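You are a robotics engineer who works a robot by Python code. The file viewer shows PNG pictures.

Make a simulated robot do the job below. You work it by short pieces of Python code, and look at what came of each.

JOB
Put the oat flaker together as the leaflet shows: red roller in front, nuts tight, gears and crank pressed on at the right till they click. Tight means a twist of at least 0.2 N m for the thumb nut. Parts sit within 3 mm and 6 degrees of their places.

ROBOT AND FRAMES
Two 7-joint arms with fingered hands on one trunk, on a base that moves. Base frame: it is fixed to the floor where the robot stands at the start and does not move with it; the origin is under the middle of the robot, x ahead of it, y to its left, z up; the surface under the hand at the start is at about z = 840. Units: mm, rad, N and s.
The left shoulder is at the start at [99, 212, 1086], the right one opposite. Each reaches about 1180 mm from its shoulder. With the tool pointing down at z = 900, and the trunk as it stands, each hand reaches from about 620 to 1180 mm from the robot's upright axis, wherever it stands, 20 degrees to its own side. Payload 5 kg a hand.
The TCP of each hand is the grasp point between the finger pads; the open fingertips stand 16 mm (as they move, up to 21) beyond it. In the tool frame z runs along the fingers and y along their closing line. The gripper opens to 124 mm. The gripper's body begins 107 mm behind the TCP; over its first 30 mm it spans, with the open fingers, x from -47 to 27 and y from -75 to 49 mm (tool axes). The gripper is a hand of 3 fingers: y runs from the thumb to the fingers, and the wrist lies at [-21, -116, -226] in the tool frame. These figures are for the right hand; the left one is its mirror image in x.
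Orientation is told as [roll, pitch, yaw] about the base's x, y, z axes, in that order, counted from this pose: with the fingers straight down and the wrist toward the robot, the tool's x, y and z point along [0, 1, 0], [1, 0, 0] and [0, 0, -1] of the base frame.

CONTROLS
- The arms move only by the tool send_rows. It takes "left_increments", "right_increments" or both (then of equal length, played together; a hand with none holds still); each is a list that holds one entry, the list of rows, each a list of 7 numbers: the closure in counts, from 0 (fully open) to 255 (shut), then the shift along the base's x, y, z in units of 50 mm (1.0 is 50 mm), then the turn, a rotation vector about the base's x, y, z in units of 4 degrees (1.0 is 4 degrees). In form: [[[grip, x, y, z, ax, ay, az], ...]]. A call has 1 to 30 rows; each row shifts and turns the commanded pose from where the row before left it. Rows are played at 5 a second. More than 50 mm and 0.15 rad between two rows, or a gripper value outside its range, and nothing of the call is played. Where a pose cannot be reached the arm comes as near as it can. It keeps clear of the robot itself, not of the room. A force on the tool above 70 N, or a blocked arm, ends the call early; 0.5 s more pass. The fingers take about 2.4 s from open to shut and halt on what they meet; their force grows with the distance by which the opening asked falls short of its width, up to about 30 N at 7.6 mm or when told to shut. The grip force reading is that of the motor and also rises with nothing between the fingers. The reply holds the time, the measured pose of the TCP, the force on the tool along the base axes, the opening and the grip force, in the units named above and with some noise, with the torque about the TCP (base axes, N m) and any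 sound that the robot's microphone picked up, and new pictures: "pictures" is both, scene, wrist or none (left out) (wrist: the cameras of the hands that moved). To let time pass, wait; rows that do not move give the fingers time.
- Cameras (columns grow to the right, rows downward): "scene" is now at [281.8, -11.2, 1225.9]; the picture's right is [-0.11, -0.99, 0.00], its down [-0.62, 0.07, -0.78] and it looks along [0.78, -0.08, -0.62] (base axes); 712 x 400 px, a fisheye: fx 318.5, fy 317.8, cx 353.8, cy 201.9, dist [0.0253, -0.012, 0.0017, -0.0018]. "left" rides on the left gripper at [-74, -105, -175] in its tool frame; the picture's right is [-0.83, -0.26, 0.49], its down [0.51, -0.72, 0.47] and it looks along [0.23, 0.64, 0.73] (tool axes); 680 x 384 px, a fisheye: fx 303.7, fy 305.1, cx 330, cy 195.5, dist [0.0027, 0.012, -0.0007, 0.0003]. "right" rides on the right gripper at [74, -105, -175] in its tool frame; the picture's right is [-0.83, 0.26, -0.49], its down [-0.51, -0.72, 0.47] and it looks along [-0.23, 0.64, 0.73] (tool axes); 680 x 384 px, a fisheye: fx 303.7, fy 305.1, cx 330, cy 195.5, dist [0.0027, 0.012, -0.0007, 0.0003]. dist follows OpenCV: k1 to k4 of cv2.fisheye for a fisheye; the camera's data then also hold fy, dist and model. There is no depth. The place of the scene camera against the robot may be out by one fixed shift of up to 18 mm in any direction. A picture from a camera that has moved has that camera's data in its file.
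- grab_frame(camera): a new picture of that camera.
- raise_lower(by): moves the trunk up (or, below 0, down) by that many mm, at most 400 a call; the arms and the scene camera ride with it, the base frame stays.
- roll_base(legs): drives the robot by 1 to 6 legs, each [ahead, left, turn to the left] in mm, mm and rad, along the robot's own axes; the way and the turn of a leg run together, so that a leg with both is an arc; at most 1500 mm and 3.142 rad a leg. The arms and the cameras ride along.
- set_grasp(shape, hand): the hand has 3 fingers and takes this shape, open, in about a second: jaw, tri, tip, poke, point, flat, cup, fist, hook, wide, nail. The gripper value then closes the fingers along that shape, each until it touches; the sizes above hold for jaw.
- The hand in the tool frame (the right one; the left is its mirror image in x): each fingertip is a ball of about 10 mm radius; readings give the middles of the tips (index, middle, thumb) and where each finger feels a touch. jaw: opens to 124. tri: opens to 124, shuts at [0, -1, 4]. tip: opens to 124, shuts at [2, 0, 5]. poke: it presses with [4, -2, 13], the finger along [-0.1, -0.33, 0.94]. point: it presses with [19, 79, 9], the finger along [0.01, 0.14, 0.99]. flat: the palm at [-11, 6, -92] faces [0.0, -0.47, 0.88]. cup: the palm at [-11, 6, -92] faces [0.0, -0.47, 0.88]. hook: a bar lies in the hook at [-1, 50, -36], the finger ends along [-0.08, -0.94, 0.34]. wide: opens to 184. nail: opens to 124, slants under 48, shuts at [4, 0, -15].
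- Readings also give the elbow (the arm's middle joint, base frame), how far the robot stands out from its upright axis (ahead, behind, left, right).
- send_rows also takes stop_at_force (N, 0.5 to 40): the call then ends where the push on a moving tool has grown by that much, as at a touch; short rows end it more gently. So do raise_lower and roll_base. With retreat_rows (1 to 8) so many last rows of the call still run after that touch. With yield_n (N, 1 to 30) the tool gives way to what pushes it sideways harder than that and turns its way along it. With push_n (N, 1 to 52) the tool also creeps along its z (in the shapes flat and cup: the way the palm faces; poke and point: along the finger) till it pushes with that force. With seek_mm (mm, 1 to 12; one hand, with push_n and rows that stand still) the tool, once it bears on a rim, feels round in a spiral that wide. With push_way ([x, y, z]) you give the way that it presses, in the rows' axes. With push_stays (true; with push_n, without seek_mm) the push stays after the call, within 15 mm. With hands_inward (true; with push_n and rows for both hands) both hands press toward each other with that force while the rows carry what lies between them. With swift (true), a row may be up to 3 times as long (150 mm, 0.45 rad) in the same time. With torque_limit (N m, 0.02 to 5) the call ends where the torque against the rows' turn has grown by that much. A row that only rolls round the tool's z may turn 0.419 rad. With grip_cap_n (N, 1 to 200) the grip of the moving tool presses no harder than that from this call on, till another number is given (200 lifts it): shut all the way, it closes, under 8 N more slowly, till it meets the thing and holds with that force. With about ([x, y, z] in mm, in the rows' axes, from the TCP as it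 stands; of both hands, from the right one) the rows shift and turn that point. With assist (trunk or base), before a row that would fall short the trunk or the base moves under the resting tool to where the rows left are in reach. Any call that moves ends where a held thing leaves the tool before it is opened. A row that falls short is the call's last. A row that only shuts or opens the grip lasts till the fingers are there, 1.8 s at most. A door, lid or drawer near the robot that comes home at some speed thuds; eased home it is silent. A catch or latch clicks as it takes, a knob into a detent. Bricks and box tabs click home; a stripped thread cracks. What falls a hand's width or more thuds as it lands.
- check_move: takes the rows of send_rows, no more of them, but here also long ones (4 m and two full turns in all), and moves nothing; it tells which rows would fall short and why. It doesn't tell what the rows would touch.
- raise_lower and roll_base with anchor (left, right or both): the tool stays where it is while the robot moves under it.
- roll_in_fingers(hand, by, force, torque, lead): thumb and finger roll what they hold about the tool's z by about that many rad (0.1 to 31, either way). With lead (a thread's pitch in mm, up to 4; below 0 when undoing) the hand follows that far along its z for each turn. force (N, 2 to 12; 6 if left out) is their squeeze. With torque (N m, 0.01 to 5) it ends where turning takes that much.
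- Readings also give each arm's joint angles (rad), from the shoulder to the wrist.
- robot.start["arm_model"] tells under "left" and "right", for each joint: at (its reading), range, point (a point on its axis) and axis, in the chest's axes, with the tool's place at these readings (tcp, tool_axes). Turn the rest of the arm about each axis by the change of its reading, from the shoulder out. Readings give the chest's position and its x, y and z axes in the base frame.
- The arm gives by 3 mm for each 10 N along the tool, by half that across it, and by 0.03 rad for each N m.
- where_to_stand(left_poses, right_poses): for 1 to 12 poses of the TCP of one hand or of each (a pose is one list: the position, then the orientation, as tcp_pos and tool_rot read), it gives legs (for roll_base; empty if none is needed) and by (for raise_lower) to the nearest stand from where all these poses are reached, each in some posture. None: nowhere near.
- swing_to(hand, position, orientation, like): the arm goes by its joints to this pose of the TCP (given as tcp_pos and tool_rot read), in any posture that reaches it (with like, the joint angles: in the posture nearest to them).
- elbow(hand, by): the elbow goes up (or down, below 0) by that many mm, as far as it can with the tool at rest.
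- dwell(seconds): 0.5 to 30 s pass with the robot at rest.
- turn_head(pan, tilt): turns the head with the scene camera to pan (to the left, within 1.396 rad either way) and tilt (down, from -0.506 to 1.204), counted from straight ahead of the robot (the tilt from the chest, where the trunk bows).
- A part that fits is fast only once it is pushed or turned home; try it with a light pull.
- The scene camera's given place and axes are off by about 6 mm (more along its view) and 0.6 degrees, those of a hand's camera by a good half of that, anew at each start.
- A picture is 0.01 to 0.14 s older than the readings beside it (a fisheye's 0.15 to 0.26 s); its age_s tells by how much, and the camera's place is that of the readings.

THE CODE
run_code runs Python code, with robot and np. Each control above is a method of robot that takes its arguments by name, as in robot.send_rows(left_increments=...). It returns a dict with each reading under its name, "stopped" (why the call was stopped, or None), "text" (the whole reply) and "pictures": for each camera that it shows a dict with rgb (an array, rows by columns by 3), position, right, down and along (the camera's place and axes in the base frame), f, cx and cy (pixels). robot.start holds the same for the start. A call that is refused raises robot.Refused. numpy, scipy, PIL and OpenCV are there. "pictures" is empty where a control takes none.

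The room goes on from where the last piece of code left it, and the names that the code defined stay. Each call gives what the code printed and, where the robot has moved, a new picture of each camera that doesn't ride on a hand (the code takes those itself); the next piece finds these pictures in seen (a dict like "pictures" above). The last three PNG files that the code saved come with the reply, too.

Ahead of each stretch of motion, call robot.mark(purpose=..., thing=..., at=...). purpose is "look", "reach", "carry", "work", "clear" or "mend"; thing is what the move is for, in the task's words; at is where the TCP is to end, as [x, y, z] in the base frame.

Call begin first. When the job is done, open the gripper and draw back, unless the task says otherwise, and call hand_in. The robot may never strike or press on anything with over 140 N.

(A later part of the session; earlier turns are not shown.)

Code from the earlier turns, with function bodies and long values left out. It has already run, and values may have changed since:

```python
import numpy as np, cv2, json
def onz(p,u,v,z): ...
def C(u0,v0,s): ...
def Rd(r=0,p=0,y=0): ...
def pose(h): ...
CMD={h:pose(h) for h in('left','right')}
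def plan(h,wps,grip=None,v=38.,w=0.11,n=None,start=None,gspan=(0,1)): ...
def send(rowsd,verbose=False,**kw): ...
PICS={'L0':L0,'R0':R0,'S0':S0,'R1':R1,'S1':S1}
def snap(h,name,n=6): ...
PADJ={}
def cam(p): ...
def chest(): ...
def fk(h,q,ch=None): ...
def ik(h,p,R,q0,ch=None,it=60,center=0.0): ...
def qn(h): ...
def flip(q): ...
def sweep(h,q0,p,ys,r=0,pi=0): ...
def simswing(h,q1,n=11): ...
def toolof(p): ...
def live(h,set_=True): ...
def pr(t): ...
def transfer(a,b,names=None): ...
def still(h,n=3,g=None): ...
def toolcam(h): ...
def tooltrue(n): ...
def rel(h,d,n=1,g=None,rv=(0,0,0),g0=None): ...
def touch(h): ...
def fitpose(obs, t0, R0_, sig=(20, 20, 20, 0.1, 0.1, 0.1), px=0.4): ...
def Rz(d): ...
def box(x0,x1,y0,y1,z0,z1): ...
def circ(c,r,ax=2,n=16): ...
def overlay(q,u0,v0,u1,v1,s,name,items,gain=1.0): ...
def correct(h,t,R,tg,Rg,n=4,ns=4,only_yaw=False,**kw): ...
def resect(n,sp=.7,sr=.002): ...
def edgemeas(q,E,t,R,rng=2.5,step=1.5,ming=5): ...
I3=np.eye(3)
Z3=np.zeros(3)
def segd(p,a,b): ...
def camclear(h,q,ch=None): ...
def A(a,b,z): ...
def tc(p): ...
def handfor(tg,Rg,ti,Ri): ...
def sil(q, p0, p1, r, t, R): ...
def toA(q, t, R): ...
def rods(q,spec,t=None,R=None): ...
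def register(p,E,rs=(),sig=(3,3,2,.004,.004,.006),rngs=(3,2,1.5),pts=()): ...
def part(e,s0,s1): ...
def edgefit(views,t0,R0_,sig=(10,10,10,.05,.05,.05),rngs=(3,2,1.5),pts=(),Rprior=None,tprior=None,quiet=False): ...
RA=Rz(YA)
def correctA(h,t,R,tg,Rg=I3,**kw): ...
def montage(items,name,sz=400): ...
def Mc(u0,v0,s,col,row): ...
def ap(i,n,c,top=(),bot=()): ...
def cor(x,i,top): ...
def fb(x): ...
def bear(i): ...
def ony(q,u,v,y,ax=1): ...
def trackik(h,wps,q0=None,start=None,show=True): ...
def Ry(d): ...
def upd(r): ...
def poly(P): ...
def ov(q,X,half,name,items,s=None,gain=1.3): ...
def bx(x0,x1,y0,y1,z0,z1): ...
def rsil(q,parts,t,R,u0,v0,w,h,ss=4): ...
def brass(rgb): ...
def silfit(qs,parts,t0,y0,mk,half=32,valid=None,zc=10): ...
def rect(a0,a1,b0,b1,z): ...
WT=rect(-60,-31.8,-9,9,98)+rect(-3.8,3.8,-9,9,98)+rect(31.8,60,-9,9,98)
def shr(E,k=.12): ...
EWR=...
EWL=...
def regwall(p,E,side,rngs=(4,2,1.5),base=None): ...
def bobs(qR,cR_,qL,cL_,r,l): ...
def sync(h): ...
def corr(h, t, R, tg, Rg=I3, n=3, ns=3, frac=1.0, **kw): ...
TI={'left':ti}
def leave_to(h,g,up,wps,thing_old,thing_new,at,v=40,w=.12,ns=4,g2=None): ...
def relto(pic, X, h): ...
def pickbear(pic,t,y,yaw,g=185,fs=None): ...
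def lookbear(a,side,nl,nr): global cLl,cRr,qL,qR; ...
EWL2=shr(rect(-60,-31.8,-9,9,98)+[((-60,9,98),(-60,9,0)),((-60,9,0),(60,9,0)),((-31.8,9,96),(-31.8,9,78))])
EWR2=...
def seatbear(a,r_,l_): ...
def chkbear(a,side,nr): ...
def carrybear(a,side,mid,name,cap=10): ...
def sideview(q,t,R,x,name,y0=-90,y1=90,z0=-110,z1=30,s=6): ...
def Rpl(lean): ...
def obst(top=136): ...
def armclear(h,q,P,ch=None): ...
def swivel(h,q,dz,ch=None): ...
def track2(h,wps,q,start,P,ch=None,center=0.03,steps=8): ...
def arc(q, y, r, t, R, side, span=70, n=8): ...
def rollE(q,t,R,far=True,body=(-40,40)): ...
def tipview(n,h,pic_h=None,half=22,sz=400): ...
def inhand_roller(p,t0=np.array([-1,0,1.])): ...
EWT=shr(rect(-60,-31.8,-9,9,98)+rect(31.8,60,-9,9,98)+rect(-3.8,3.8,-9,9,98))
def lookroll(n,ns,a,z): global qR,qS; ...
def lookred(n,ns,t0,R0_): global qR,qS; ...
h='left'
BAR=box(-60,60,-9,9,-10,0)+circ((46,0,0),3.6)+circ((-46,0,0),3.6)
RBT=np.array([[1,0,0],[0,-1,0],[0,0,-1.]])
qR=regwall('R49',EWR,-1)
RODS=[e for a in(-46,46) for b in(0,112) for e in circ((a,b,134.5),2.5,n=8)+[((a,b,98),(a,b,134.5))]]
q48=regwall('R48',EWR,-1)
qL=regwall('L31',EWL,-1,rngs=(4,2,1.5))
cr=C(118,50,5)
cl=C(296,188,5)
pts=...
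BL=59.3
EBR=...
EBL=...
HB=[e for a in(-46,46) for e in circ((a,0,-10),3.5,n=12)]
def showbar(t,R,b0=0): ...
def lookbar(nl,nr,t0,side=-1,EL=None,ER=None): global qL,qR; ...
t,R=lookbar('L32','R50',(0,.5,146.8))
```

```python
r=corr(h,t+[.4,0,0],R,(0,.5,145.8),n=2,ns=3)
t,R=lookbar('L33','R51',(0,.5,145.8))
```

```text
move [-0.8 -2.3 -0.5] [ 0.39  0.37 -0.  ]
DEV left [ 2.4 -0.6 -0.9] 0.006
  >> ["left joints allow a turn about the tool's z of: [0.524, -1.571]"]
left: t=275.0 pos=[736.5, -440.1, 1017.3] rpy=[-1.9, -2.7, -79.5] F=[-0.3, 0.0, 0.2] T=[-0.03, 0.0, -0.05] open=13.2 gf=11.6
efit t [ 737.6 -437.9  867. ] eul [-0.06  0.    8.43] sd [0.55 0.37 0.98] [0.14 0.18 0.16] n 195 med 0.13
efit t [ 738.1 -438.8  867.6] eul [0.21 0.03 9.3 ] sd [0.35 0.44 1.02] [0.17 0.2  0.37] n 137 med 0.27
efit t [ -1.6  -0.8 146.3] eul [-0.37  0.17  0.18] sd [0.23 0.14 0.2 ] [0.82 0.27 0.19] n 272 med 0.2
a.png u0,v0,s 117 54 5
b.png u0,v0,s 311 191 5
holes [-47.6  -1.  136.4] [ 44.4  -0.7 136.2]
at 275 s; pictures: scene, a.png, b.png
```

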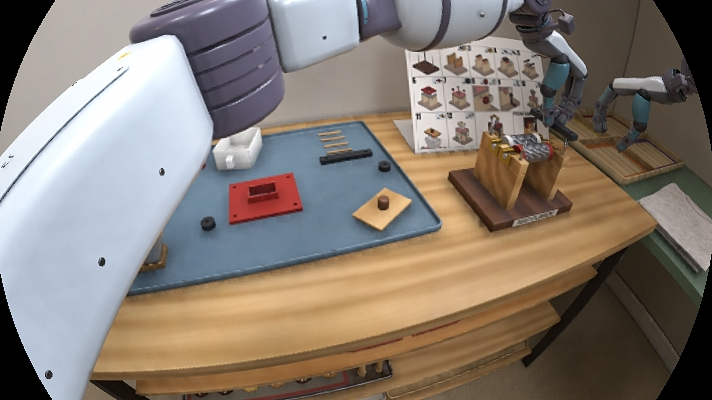

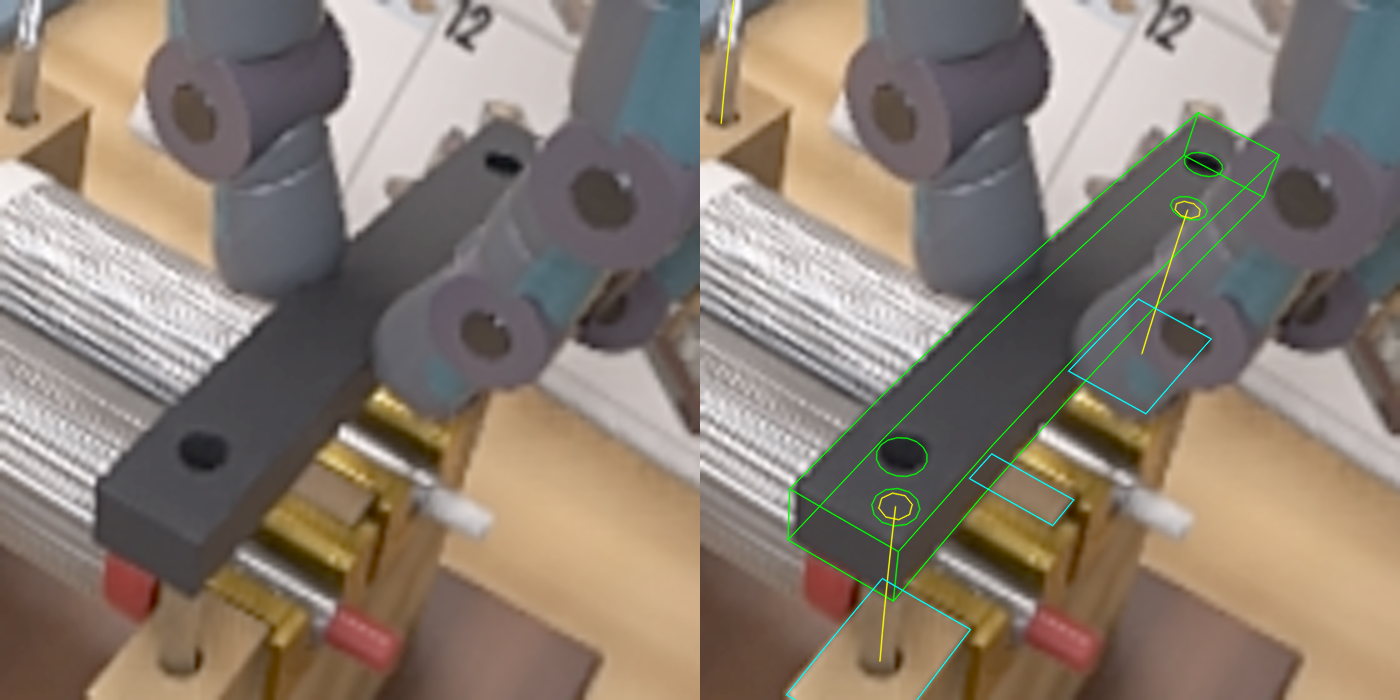

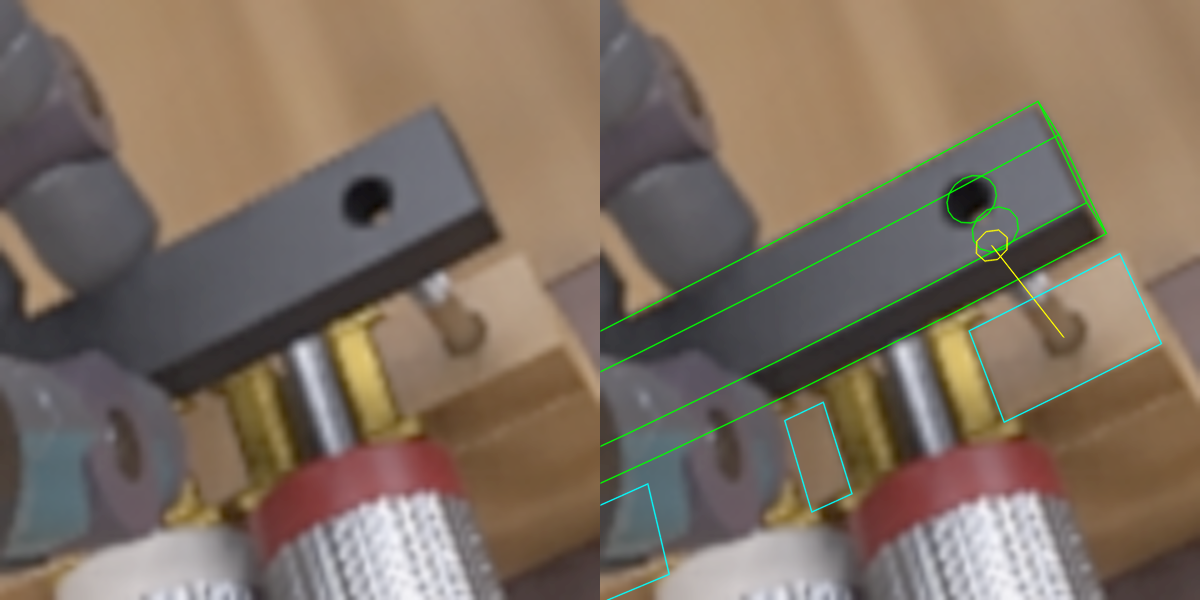

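```python
d=RA@np.array([.8,.9,0]);z0=CMD[h][0][2]
r=send({h:rel(h,d+[0,0,-.5],1)+rel(h,[0,0,-5],4)+rel(h,[0,0,-10],4)+still(h,2)},stop_at_force=3)
touch(h)
t,R=lookbar('L34','R52',(0,0,146.3-(z0-pose(h)[0][2])))
```

```text
>> ["left joints allow a turn about the tool's z of: [0.524, -1.571]"]
left: t=277.4 pos=[734.1, -438.5, 1000.5] rpy=[-1.8, -2.5, -79.5] F=[0.1, 0.5, 0.2] T=[-0.02, -0.02, 0.01] open=13.1 gf=12.1
left {'left_fingertips': [[-8.0, 14.3, 5.9], [15.5, 15.3, 4.4], [0.3, -17.6, 3.5]], 'left_touch': [[-6.5, 6.6, 4.5], [16.2, 7.9, 5.6], [-0.4, -10.2, 5.3]]}
efit t [ 737.7 -437.6  866.8] eul [-0.02  0.13  8.41] sd [0.58 0.39 1.05] [0.15 0.19 0.19] n 177 med 0.15
efit t [ 737.7 -438.6  867.7] eul [0.27 0.03 9.22] sd [0.34 0.5  1.17] [0.18 0.2  0.38] n 136 med 0.23
efit t [ -2.    0.3 130.9] eul [-0.49  0.01 -0.35] sd [0.18 0.14 0.25] [0.82 0.35 0.21] n 276 med 0.18
a.png u0,v0,s 114 67 5
b.png u0,v0,s 311 190 5
holes [-48.    0.5 120.9] [ 4.400e+01 -1.000e-01  1.209e+02]
at 277 s; pictures: scene, a.png, b.png
```

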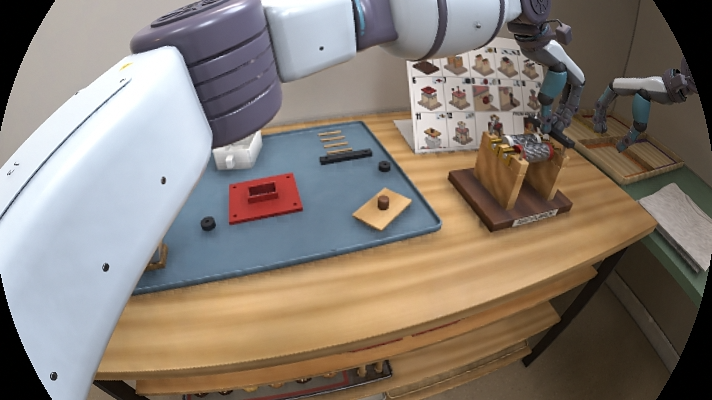

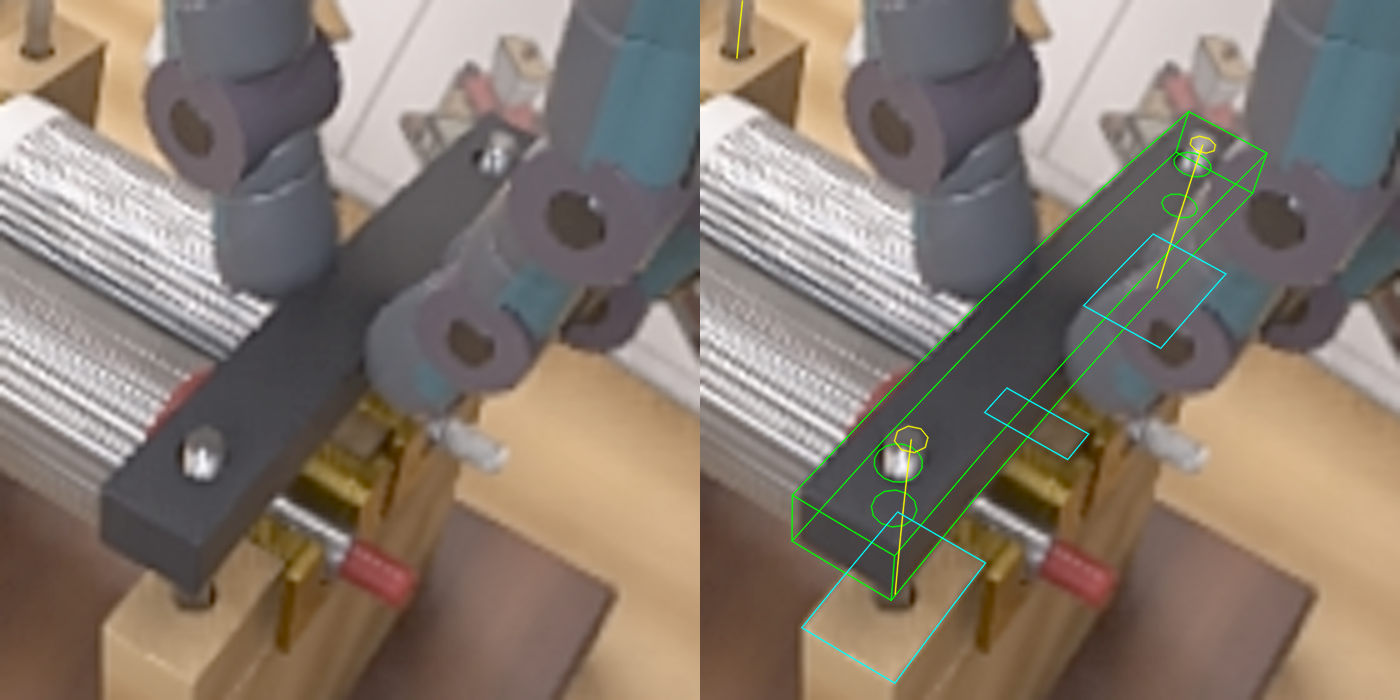

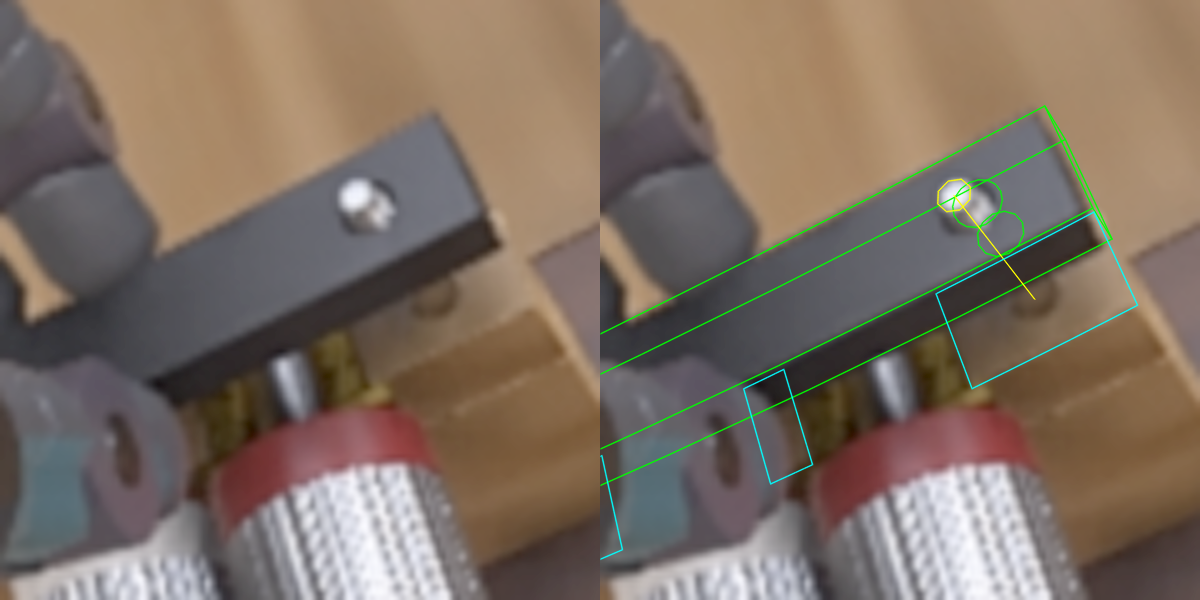

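```python
z0=pose(h)[0][2]
r=send({h:rel(h,[0,0,-15],4)+rel(h,[0,0,-10],5)+still(h,1)},stop_at_force=3.5)
touch(h)
snap('right','R53');PADJ['R53']=PADJ['R8'];qR=regwall('R53',EWR2[4:],-1)
ov(qR,[0,0,105],70,'a.png',[(BAR,np.array([0,0,108.]),I3,(0,255,0))],s=5,gain=1.5)
```

```text
>> ["left joints allow a turn about the tool's z of: [0.524, -1.571]", "stopped in row 8 (left hand): the force on the tool changed by as much as was asked; the commanded pose now lies on the row's line, as far along as the tool got"]
STOPPED stopped in row 8 (left hand): the force on the tool changed by as much as was asked; the commanded pose now lies on the row's line, as far along as the tool got
left: t=279.4 pos=[734.5, -438.7, 985.6] rpy=[-1.8, -2.5, -79.5] F=[1.5, -0.8, 1.3] T=[0.04, 0.04, 0.01] open=13.1 gf=11.3
left {'left_fingertips': [[-8.0, 14.3, 5.9], [15.5, 15.3, 4.4], [0.7, -18.0, 2.8]], 'left_touch': [[-7.6, 8.7, 4.8], [16.5, 9.7, 4.7], [-0.4, -11.3, 6.5]]}
efit t [ 737.7 -437.   865.7] eul [0.02 0.03 8.68] sd [0.59 0.56 1.41] [0.2  0.21 0.39] n 96 med 0.12
a.png u0,v0,s 111 76 5
at 279 s; pictures: scene, a.png
```

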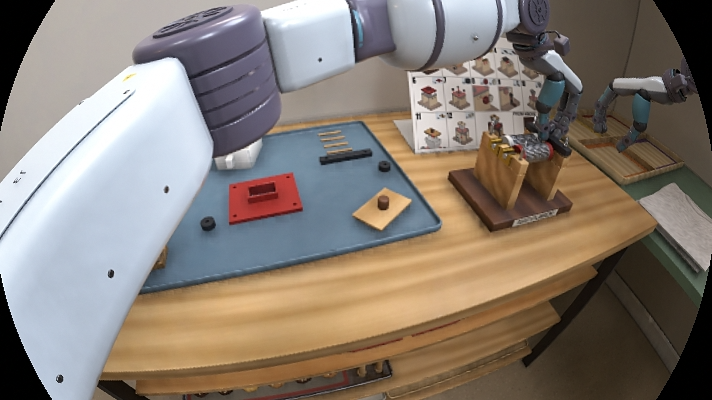

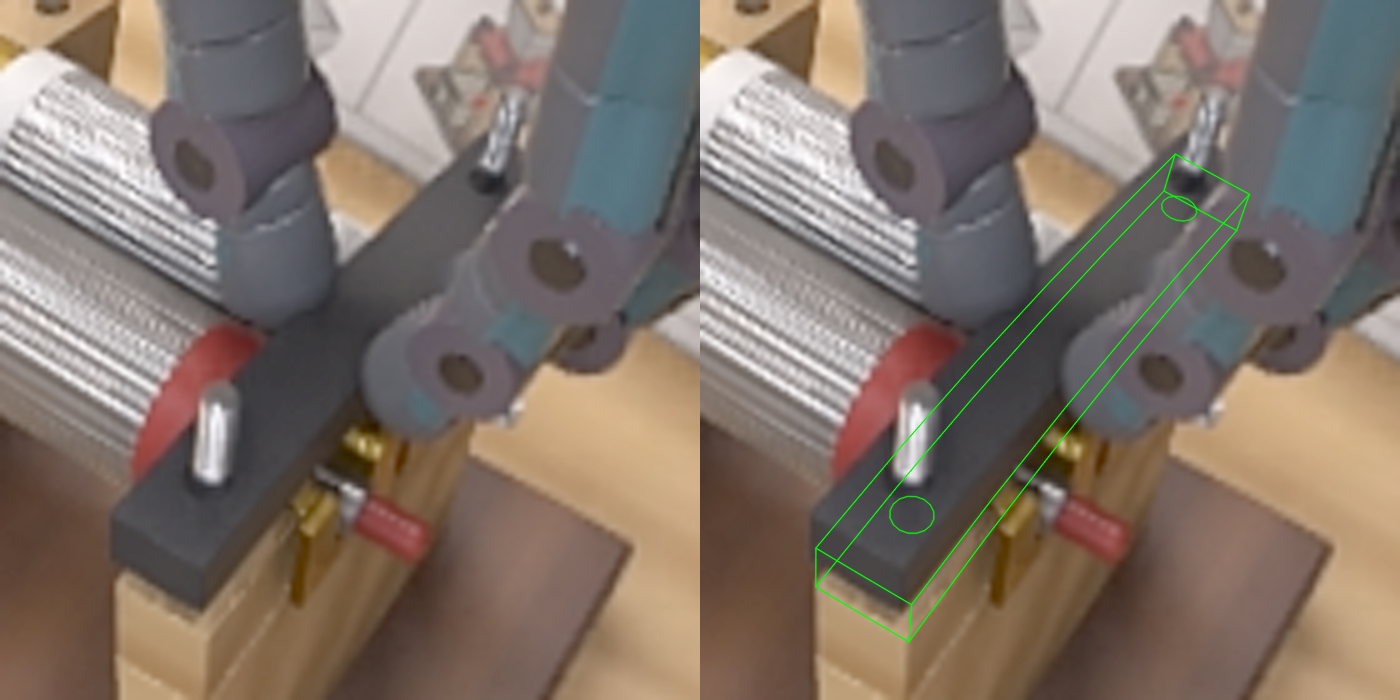

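```python
CMD[h]=sync(h)
r=leave_to(h,200,50,[([775,-290,1045],Rd(0,0,-55)),([850,-130,1000],Rd(0,0,-15)),([892,-56,925],Rd(0,-2,8.8))],'black bar','second black bar',[900,-56,861],v=36,w=.115,g2=188)
snap('right','R54');PADJ['R54']=PADJ['R8'];qR=regwall('R54',EWR2[4:],-1)
ov(qR,[0,0,105],70,'a.png',[(BAR,np.array([0,0,108.]),I3,(0,255,0))],s=5,gain=1.5)
p=snap('left','L35');q=cam('L35');tb=np.array([900.5,-56.5,858.6]);Rb=Rz(98.8)
Eb=[((-57,-9,0),(-5,-9,0)),((-BL,-7,0),(-BL,7,0)),((-57,9,0),(0,9,0)),((-57,9,-10),(5,9,-10))]+circ((-46,0,0),3.6,n=8)
t,R=edgefit([(q,Eb)],tb,Rb,sig=(3,3,.2,.002,.002,.02),rngs=(4,3,2,1.5))
ov(q,tb+[5,-30,0],50,'b.png',[(BAR,t,R,(0,255,0))],s=6,gain=1.8)
g=relto(PICS['L35'],t,h);print(g,CMD[h][0],toolof(p)[0])
```

```text
>> ["left joints allow a turn about the tool's z of: [0.524, -1.571]"]
left: t=280.9 pos=[734.8, -438.6, 985.8] rpy=[-1.8, -2.5, -79.5] F=[1.2, -0.3, 1.8] T=[0.01, 0.0, -0.01] open=29.5 gf=0.0
  >> ["left joints allow a turn about the tool's z of: [2.618, -1.92]"]
left: t=285.5 pos=[891.4, -56.7, 924.8] rpy=[0.0, -1.9, 8.7] F=[0.9, -0.8, 0.3] T=[-0.02, 0.0, 0.0] open=31.6 gf=0.0
efit t [ 737.9 -437.5  866. ] eul [0.03 0.02 8.36] sd [0.59 0.42 1.38] [0.2  0.21 0.19] n 107 med 0.08
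a.png u0,v0,s 112 76 5
efit t [896.3 -57.8 858.6] eul [1.000e-02 2.000e-02 1.016e+02] sd [0.24 0.31 0.2 ] [0.11 0.11 0.35] n 156 med 0.2
b.png u0,v0,s 342 208 6
[895.56983307 -57.36665081 859.34865492] [892. -56. 925.] [892.75725626 -56.41862052 924.27135   ]
at 286 s; pictures: scene, a.png, b.png
```

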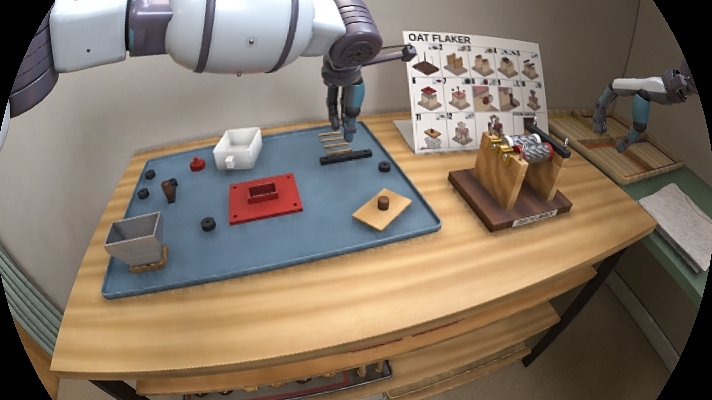

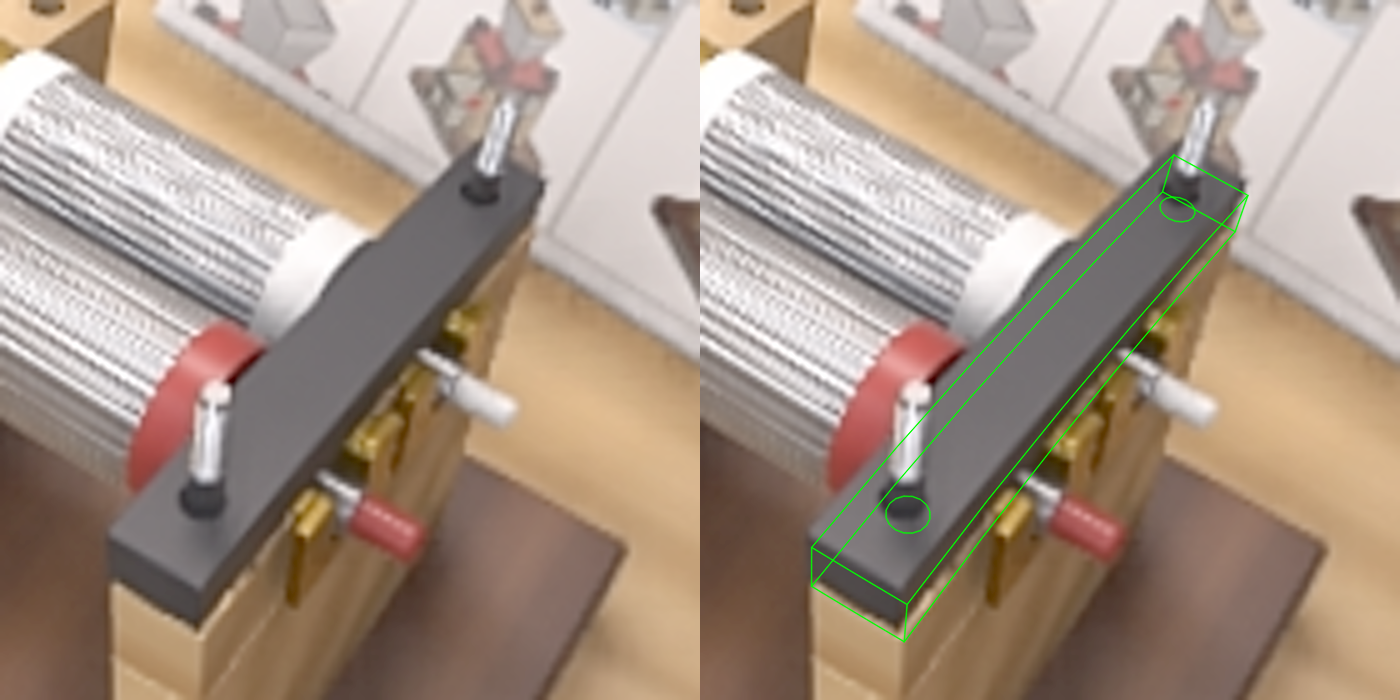

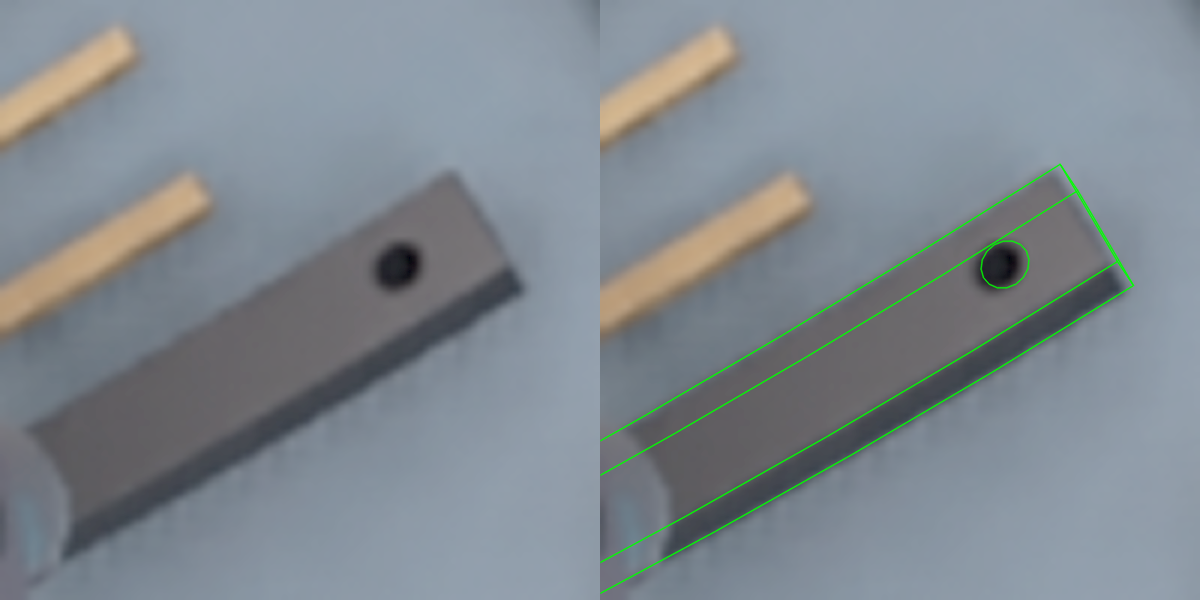

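```python
EWLF=[(tuple(np.array(a)+[0,112,0]),tuple(np.array(b)+[0,112,0])) for a,b in EWT[:8]]
qR=regwall('R54',EWR2[4:]+EWLF,-1)
t1,R1=edgefit([(qR,EBR[:7]+[((-10,-9,0),(55,-9,0)),((BL,-7,0),(BL,7,0))])],np.array([0,0,110.]),I3,sig=(.7,.7,4,.01,.03,.01),rngs=(3,2,1.5))
ov(qR,[-50,0,100],30,'a.png',[(BAR,t1,R1,(0,255,0)),(WT,Z3,I3,(0,255,255))],s=12,gain=1.5)
```

```text
efit t [ 737.2 -437.9  868.5] eul [0.06 0.05 8.45] sd [0.4  0.34 0.42] [0.18 0.16 0.12] n 176 med 0.09
efit t [ -0.4   0.9 109.5] eul [-0.41 -0.82 -0.41] sd [0.57 0.3  0.75] [0.52 0.41 0.22] n 157 med 0.19
a.png u0,v0,s 120 157 12
at 286 s; pictures: a.png
```

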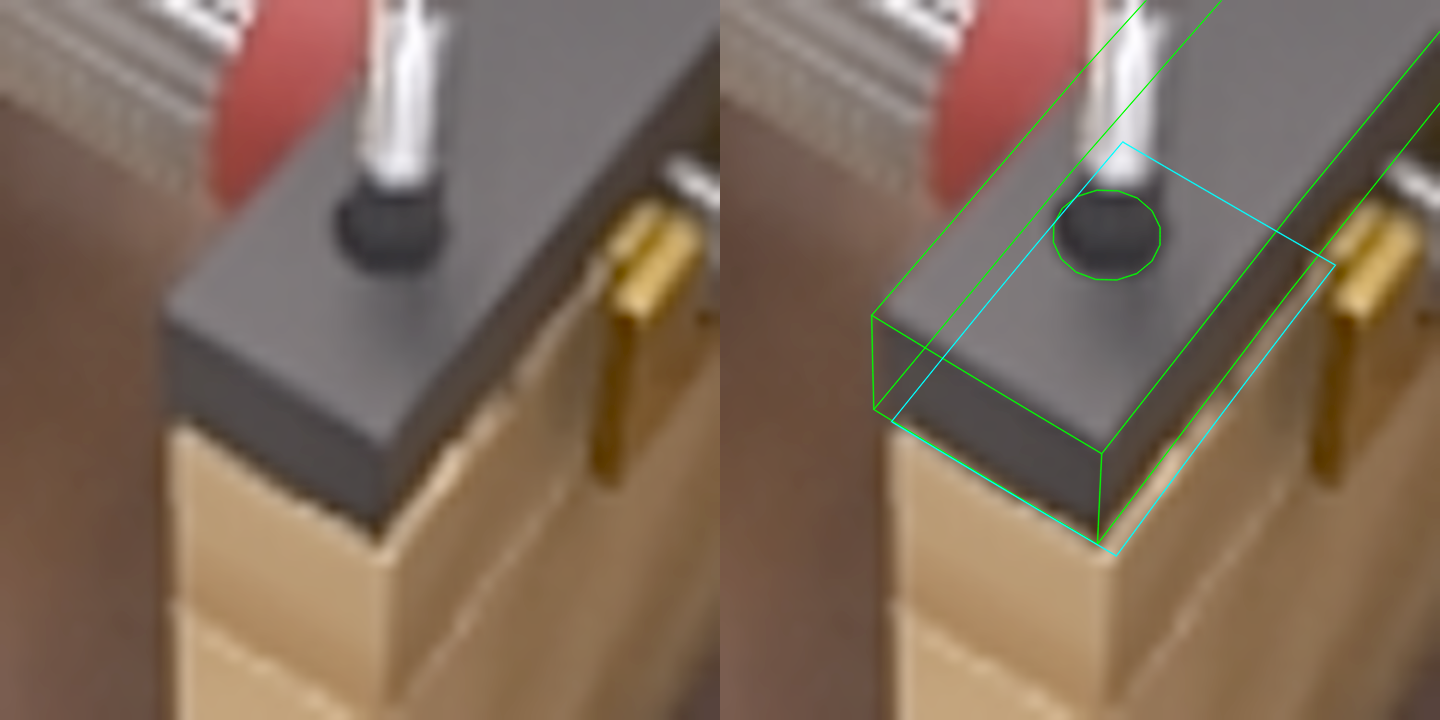

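```python
c=C(342,208,6);X=onz(q,*c(160,228),852.5);print('stick',Rz(101.6).T@(X-t))
Rg=Rd(0,-1,11.6)
r=send({h:plan(h,[([894.3,-56.9,872],Rg)],v=22,grip=200)})
r=send({h:rel(h,[0,0,-12.5],6)},stop_at_force=2.5)
touch(h)
r=send({h:still(h,1)},push_n=2)
touch(h)
r=send({h:still(h,1,255)+still(h,2,255)},grip_cap_n=12)
touch(h)
p=snap('left','L36');q=tc(p)
t,R=edgefit([(q,EBL)],np.array([0,-1,3.]),RBT,sig=(3,3,.3,.01,.01,.05),rngs=(5,3,2,1.5))
ov(q,[-30,0,3],60,'a.png',[(BAR,t,R,(0,255,0))],s=5,gain=1.8)
```

```text
stick [-14.61124645 -30.7690901   -6.12000492]
DEV left [-1.1  1.8 -2.7] 0.008
  >> ["left joints allow a turn about the tool's z of: [2.618, -1.92]"]
left: t=287.0 pos=[893.2, -55.1, 869.3] rpy=[0.3, -0.9, 11.2] F=[-0.4, -0.1, 1.2] T=[-0.02, -0.02, 0.01] open=26.9 gf=0.1
  >> ["left joints allow a turn about the tool's z of: [2.618, -1.92]", "stopped in row 6 (left hand): the force on the tool changed by as much as was asked; the commanded pose now lies on the row's line, as far along as the tool got"]
STOPPED stopped in row 6 (left hand): the force on the tool changed by as much as was asked; the commanded pose now lies on the row's line, as far along as the tool got
left: t=288.7 pos=[894.6, -56.0, 862.5] rpy=[0.3, -0.9, 11.2] F=[0.1, 0.5, 0.1] T=[0.01, -0.01, 0.0] open=26.6 gf=0.0
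left {'left_fingertips': [[-8.5, 22.5, 4.5], [15.6, 25.1, 4.4], [-0.3, -23.9, 4.0]]}
  >> ["left joints allow a turn about the tool's z of: [2.618, -1.92]"]
left: t=289.1 pos=[894.6, -56.1, 862.3] rpy=[0.3, -0.9, 11.1] F=[-0.5, -0.3, 1.9] T=[0.02, 0.08, 0.03] open=26.6 gf=0.0
left {'left_fingertips': [[-8.5, 22.5, 4.5], [15.6, 25.1, 4.4], [-0.3, -23.9, 4.0]], 'left_touch': [None, None, [-5.2, -28.3, 16.6]]}
  >> ["left joints allow a turn about the tool's z of: [2.618, -1.92]"]
left: t=290.6 pos=[894.3, -56.1, 862.2] rpy=[0.3, -0.8, 11.2] F=[-0.4, -0.6, 2.6] T=[0.02, 0.03, -0.01] open=12.1 gf=11.6
left {'left_fingertips': [[-9.5, 14.7, 4.2], [16.4, 15.3, 4.3], [0.0, -17.4, 3.9]], 'left_touch': [[-7.6, 8.9, 5.0], [15.7, 7.6, 4.8], [0.0, -11.8, 5.9]]}
efit t [-2.4 -1.1  2.9] eul [-1.795e+02 -1.000e-01  3.400e-01] sd [0.23 0.34 0.3 ] [0.5  0.55 0.54] n 147 med 0.22
a.png u0,v0,s 303 179 5
at 291 s; pictures: scene, a.png
```

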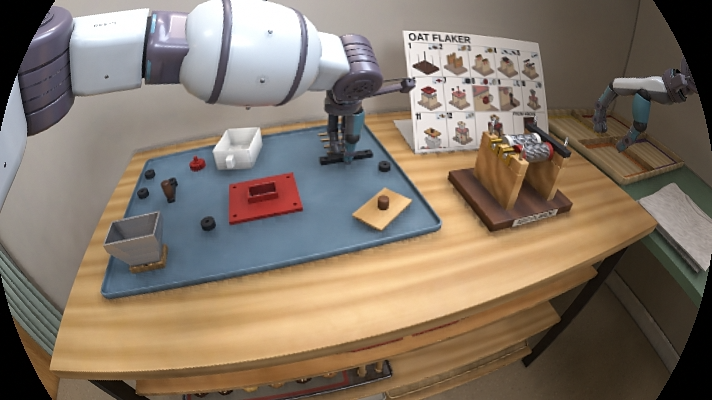

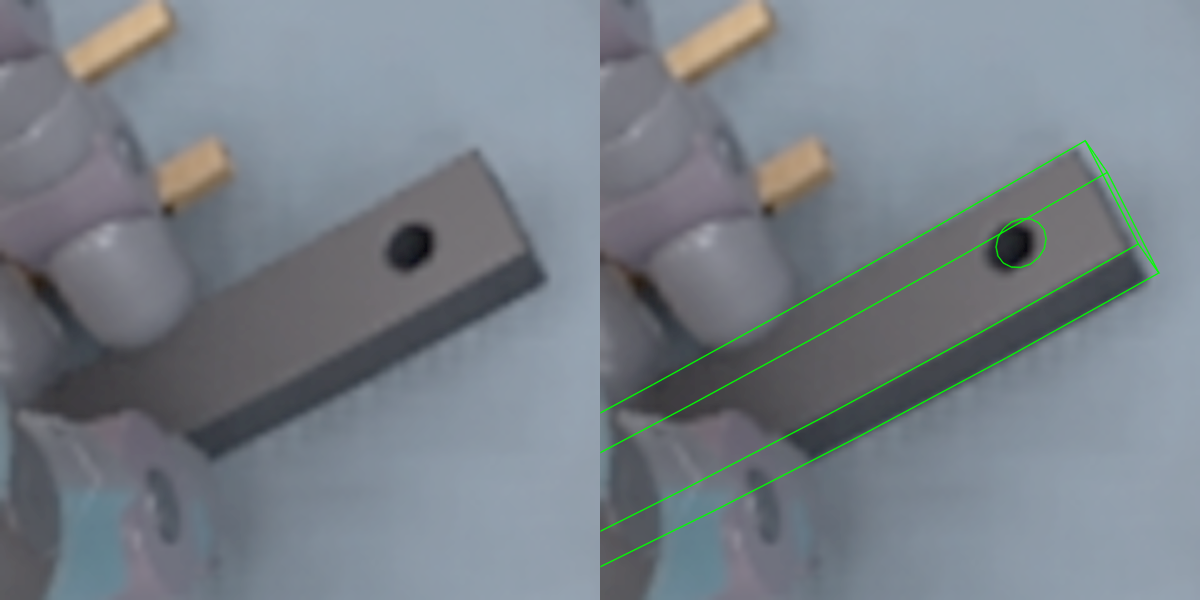

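```python
robot.mark(purpose='carry',thing='second black bar',at=A(0,56,120).round().tolist())
CMD[h]=(sync(h)[0],Rg);p0=CMD[h][0];TI[h]=np.array([-.8,-1.1,2.9])
ph=np.array([719.3,-328.3,1021.5]);Rh=Rd(-1,-2,-81)
r=send({h:plan(h,[(p0+[0,0,22],None)],v=9)})
wps=[([870,-95,960],Rd(0,-1,-2)),([775,-215,1030],Rd(0,-1,-48)),(ph+[3,25,12],Rz(5)@Rh),(ph,Rh)]
r=send({h:plan(h,wps,v=32,w=.11)+still(h,4)})
touch(h)
snap('left','L37');snap('right','R55');PADJ['R55']=PADJ['R8']
qR=regwall('R55',[(tuple(np.array(a)-[0,112,0]),tuple(np.array(b)-[0,112,0])) for a,b in EWR2[4:]]+EWT[:4],1)
qL=regwall('L37',EWL,1,rngs=(4,2,1.5))
showbar(np.array([0,0,150.]),I3,-112)
```

```text
DEV left [ 0.9 -1.5 -2.6] 0.008
  >> ["left joints allow a turn about the tool's z of: [2.618, -1.92]"]
left: t=291.9 pos=[894.7, -57.3, 881.8] rpy=[0.3, -0.9, 11.2] F=[-0.4, -0.2, -0.4] T=[0.02, 0.02, 0.01] open=11.3 gf=12.2
  >> ["left joints allow a turn about the tool's z of: [1.396, -2.618]"]
left: t=296.4 pos=[717.0, -328.4, 1021.3] rpy=[-0.9, -1.8, -81.3] F=[0.8, 0.3, -0.7] T=[-0.02, 0.02, 0.0] open=10.9 gf=11.8
left {'left_fingertips': [[-9.5, 14.7, 4.2], [14.3, 15.8, 4.6], [-1.2, -17.9, 3.4]], 'left_touch': [[-8.9, 7.9, 5.3], [14.9, 8.2, 6.2], [-0.9, -9.9, 5.9]]}
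efit t [ 720.8 -327.3  868. ] eul [-0.01  0.1   8.45] sd [0.52 0.34 0.59] [0.19 0.19 0.14] n 143 med 0.13
efit t [ 721.7 -326.6  867.3] eul [0.18 0.03 8.38] sd [0.38 0.42 1.  ] [0.17 0.21 0.32] n 152 med 0.18
a.png u0,v0,s 21 0 5
b.png u0,v0,s 309 191 5
holes [-46.   0. 140.] [ 46.   0. 140.]
at 296 s; pictures: scene, a.png, b.png
```

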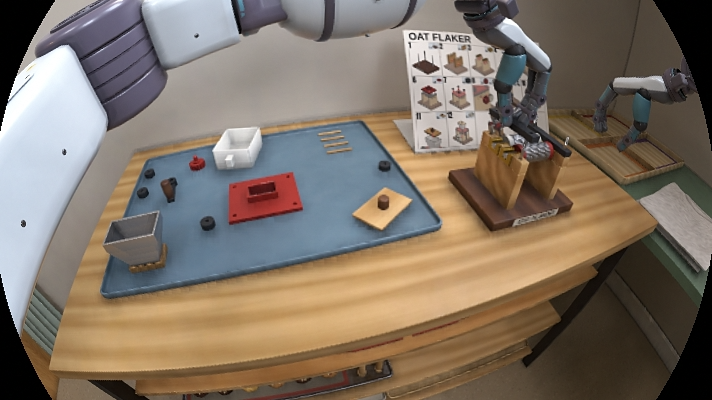

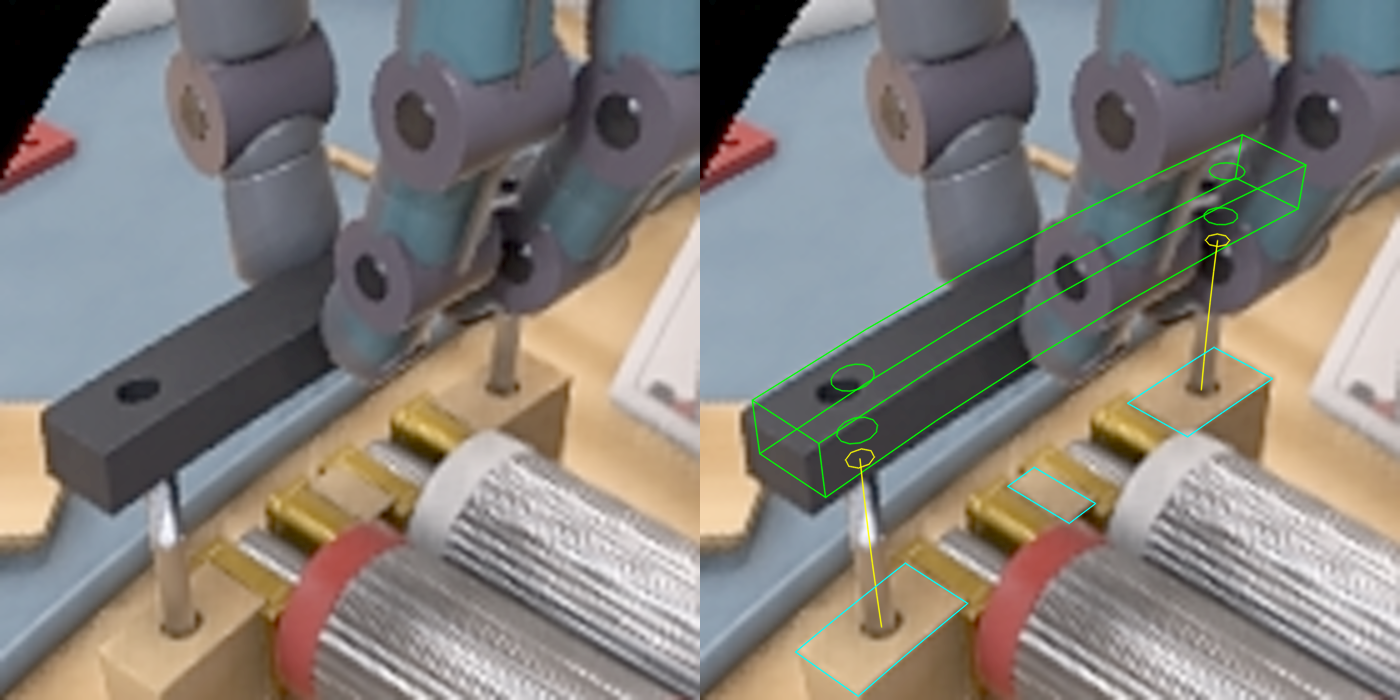

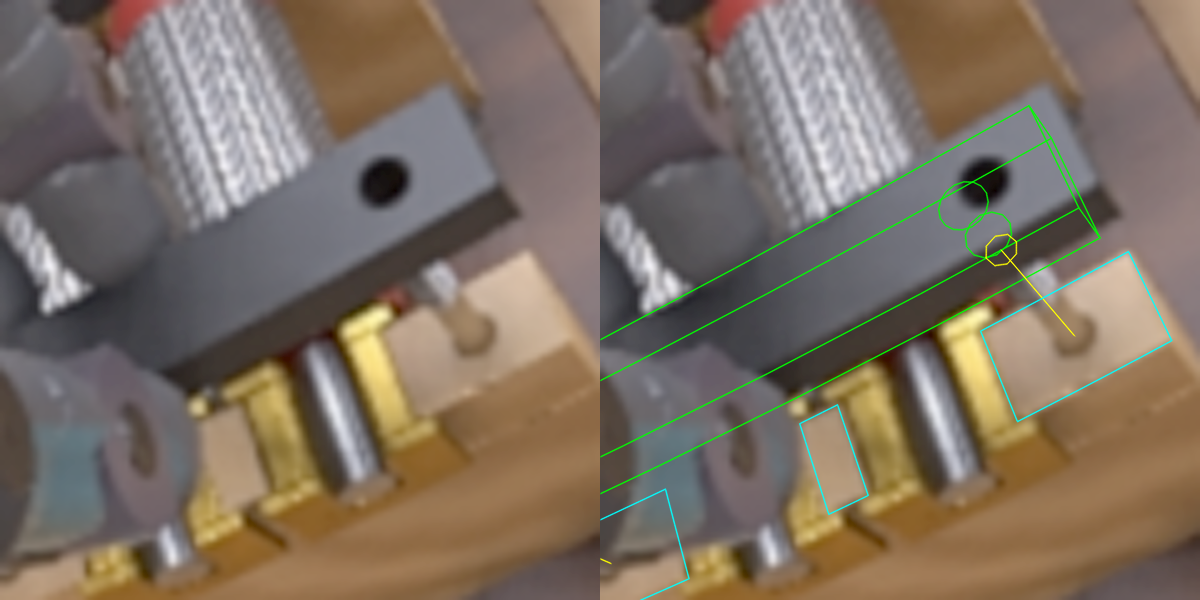

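```python
BT=11.;BL=59.5
BAR=box(-BL,BL,-9,9,-BT,0)+circ((46,0,0),3.6)+circ((-46,0,0),3.6);HB=[e for a in(-46,46) for e in circ((a,0,-BT),3.5,n=12)]
cr=C(21,0,5);cl=C(309,191,5)
pts=[(qR,(-46,0,0),cr(137,390)),(qR,(-BL,9,0),cr(43,412)),(qR,(-BL,-9,0),cr(103,455)),(qR,(-BL,-9,-BT),cr(110,514)),(qR,(-BL,9,-BT),cr(52,468)),
(qL,(-46,0,0),cl(384,181)),(qL,(-BL,-9,0),cl(445,82)),(qL,(-BL,9,0),cl(503,186)),(qL,(-BL,9,-BT),cl(522,215))]
t,R=fitpose(pts,np.array([-3,0,150.]),I3)
EBR2=[((-57,9,0),(-15,9,0)),((-57,-9,0),(-20,-9,0)),((-57,-9,-BT),(-52,-9,-BT)),((-40,-9,-BT),(-15,-9,-BT)),((-BL,-7,0),(-BL,7,0)),((-BL,-7,-BT),(-BL,7,-BT))]
EBL2=[((-57,-9,0),(-14,-9,0)),((-57,9,0),(-14,9,0)),((-57,9,-BT),(-14,9,-BT))]
t,R=edgefit([(qR,EBR2),(qL,EBL2)],t,R,sig=(5,5,5,.1,.1,.1),rngs=(2,1.5),pts=pts)
showbar(t,R,-112)
```

```text
fit t [ -4.2  -2.1 150. ] eul [-1.6   0.83 -0.8 ] sd [0.1 0.8 1.1] [1.12 1.12 0.78] res [0.1, -0.0, -0.9, -0.1, 0.2, -0.3, 0.5, 0.1, -0.8, 0.7, 0.2, -0.1, 0.4, -0.1, -1.1, -0.1, -0.4, 0.4]
efit t [ -4.3  -1.2 149.1] eul [-0.27  1.61  0.3 ] sd [0.15 0.23 0.26] [0.58 0.34 0.31] n 225 med 0.1
a.png u0,v0,s 21 0 5
b.png u0,v0,s 310 191 5
holes [-50.6  -1.4 140.4] [ 41.4  -1.  137.8]
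at 296 s; pictures: a.png, b.png
```

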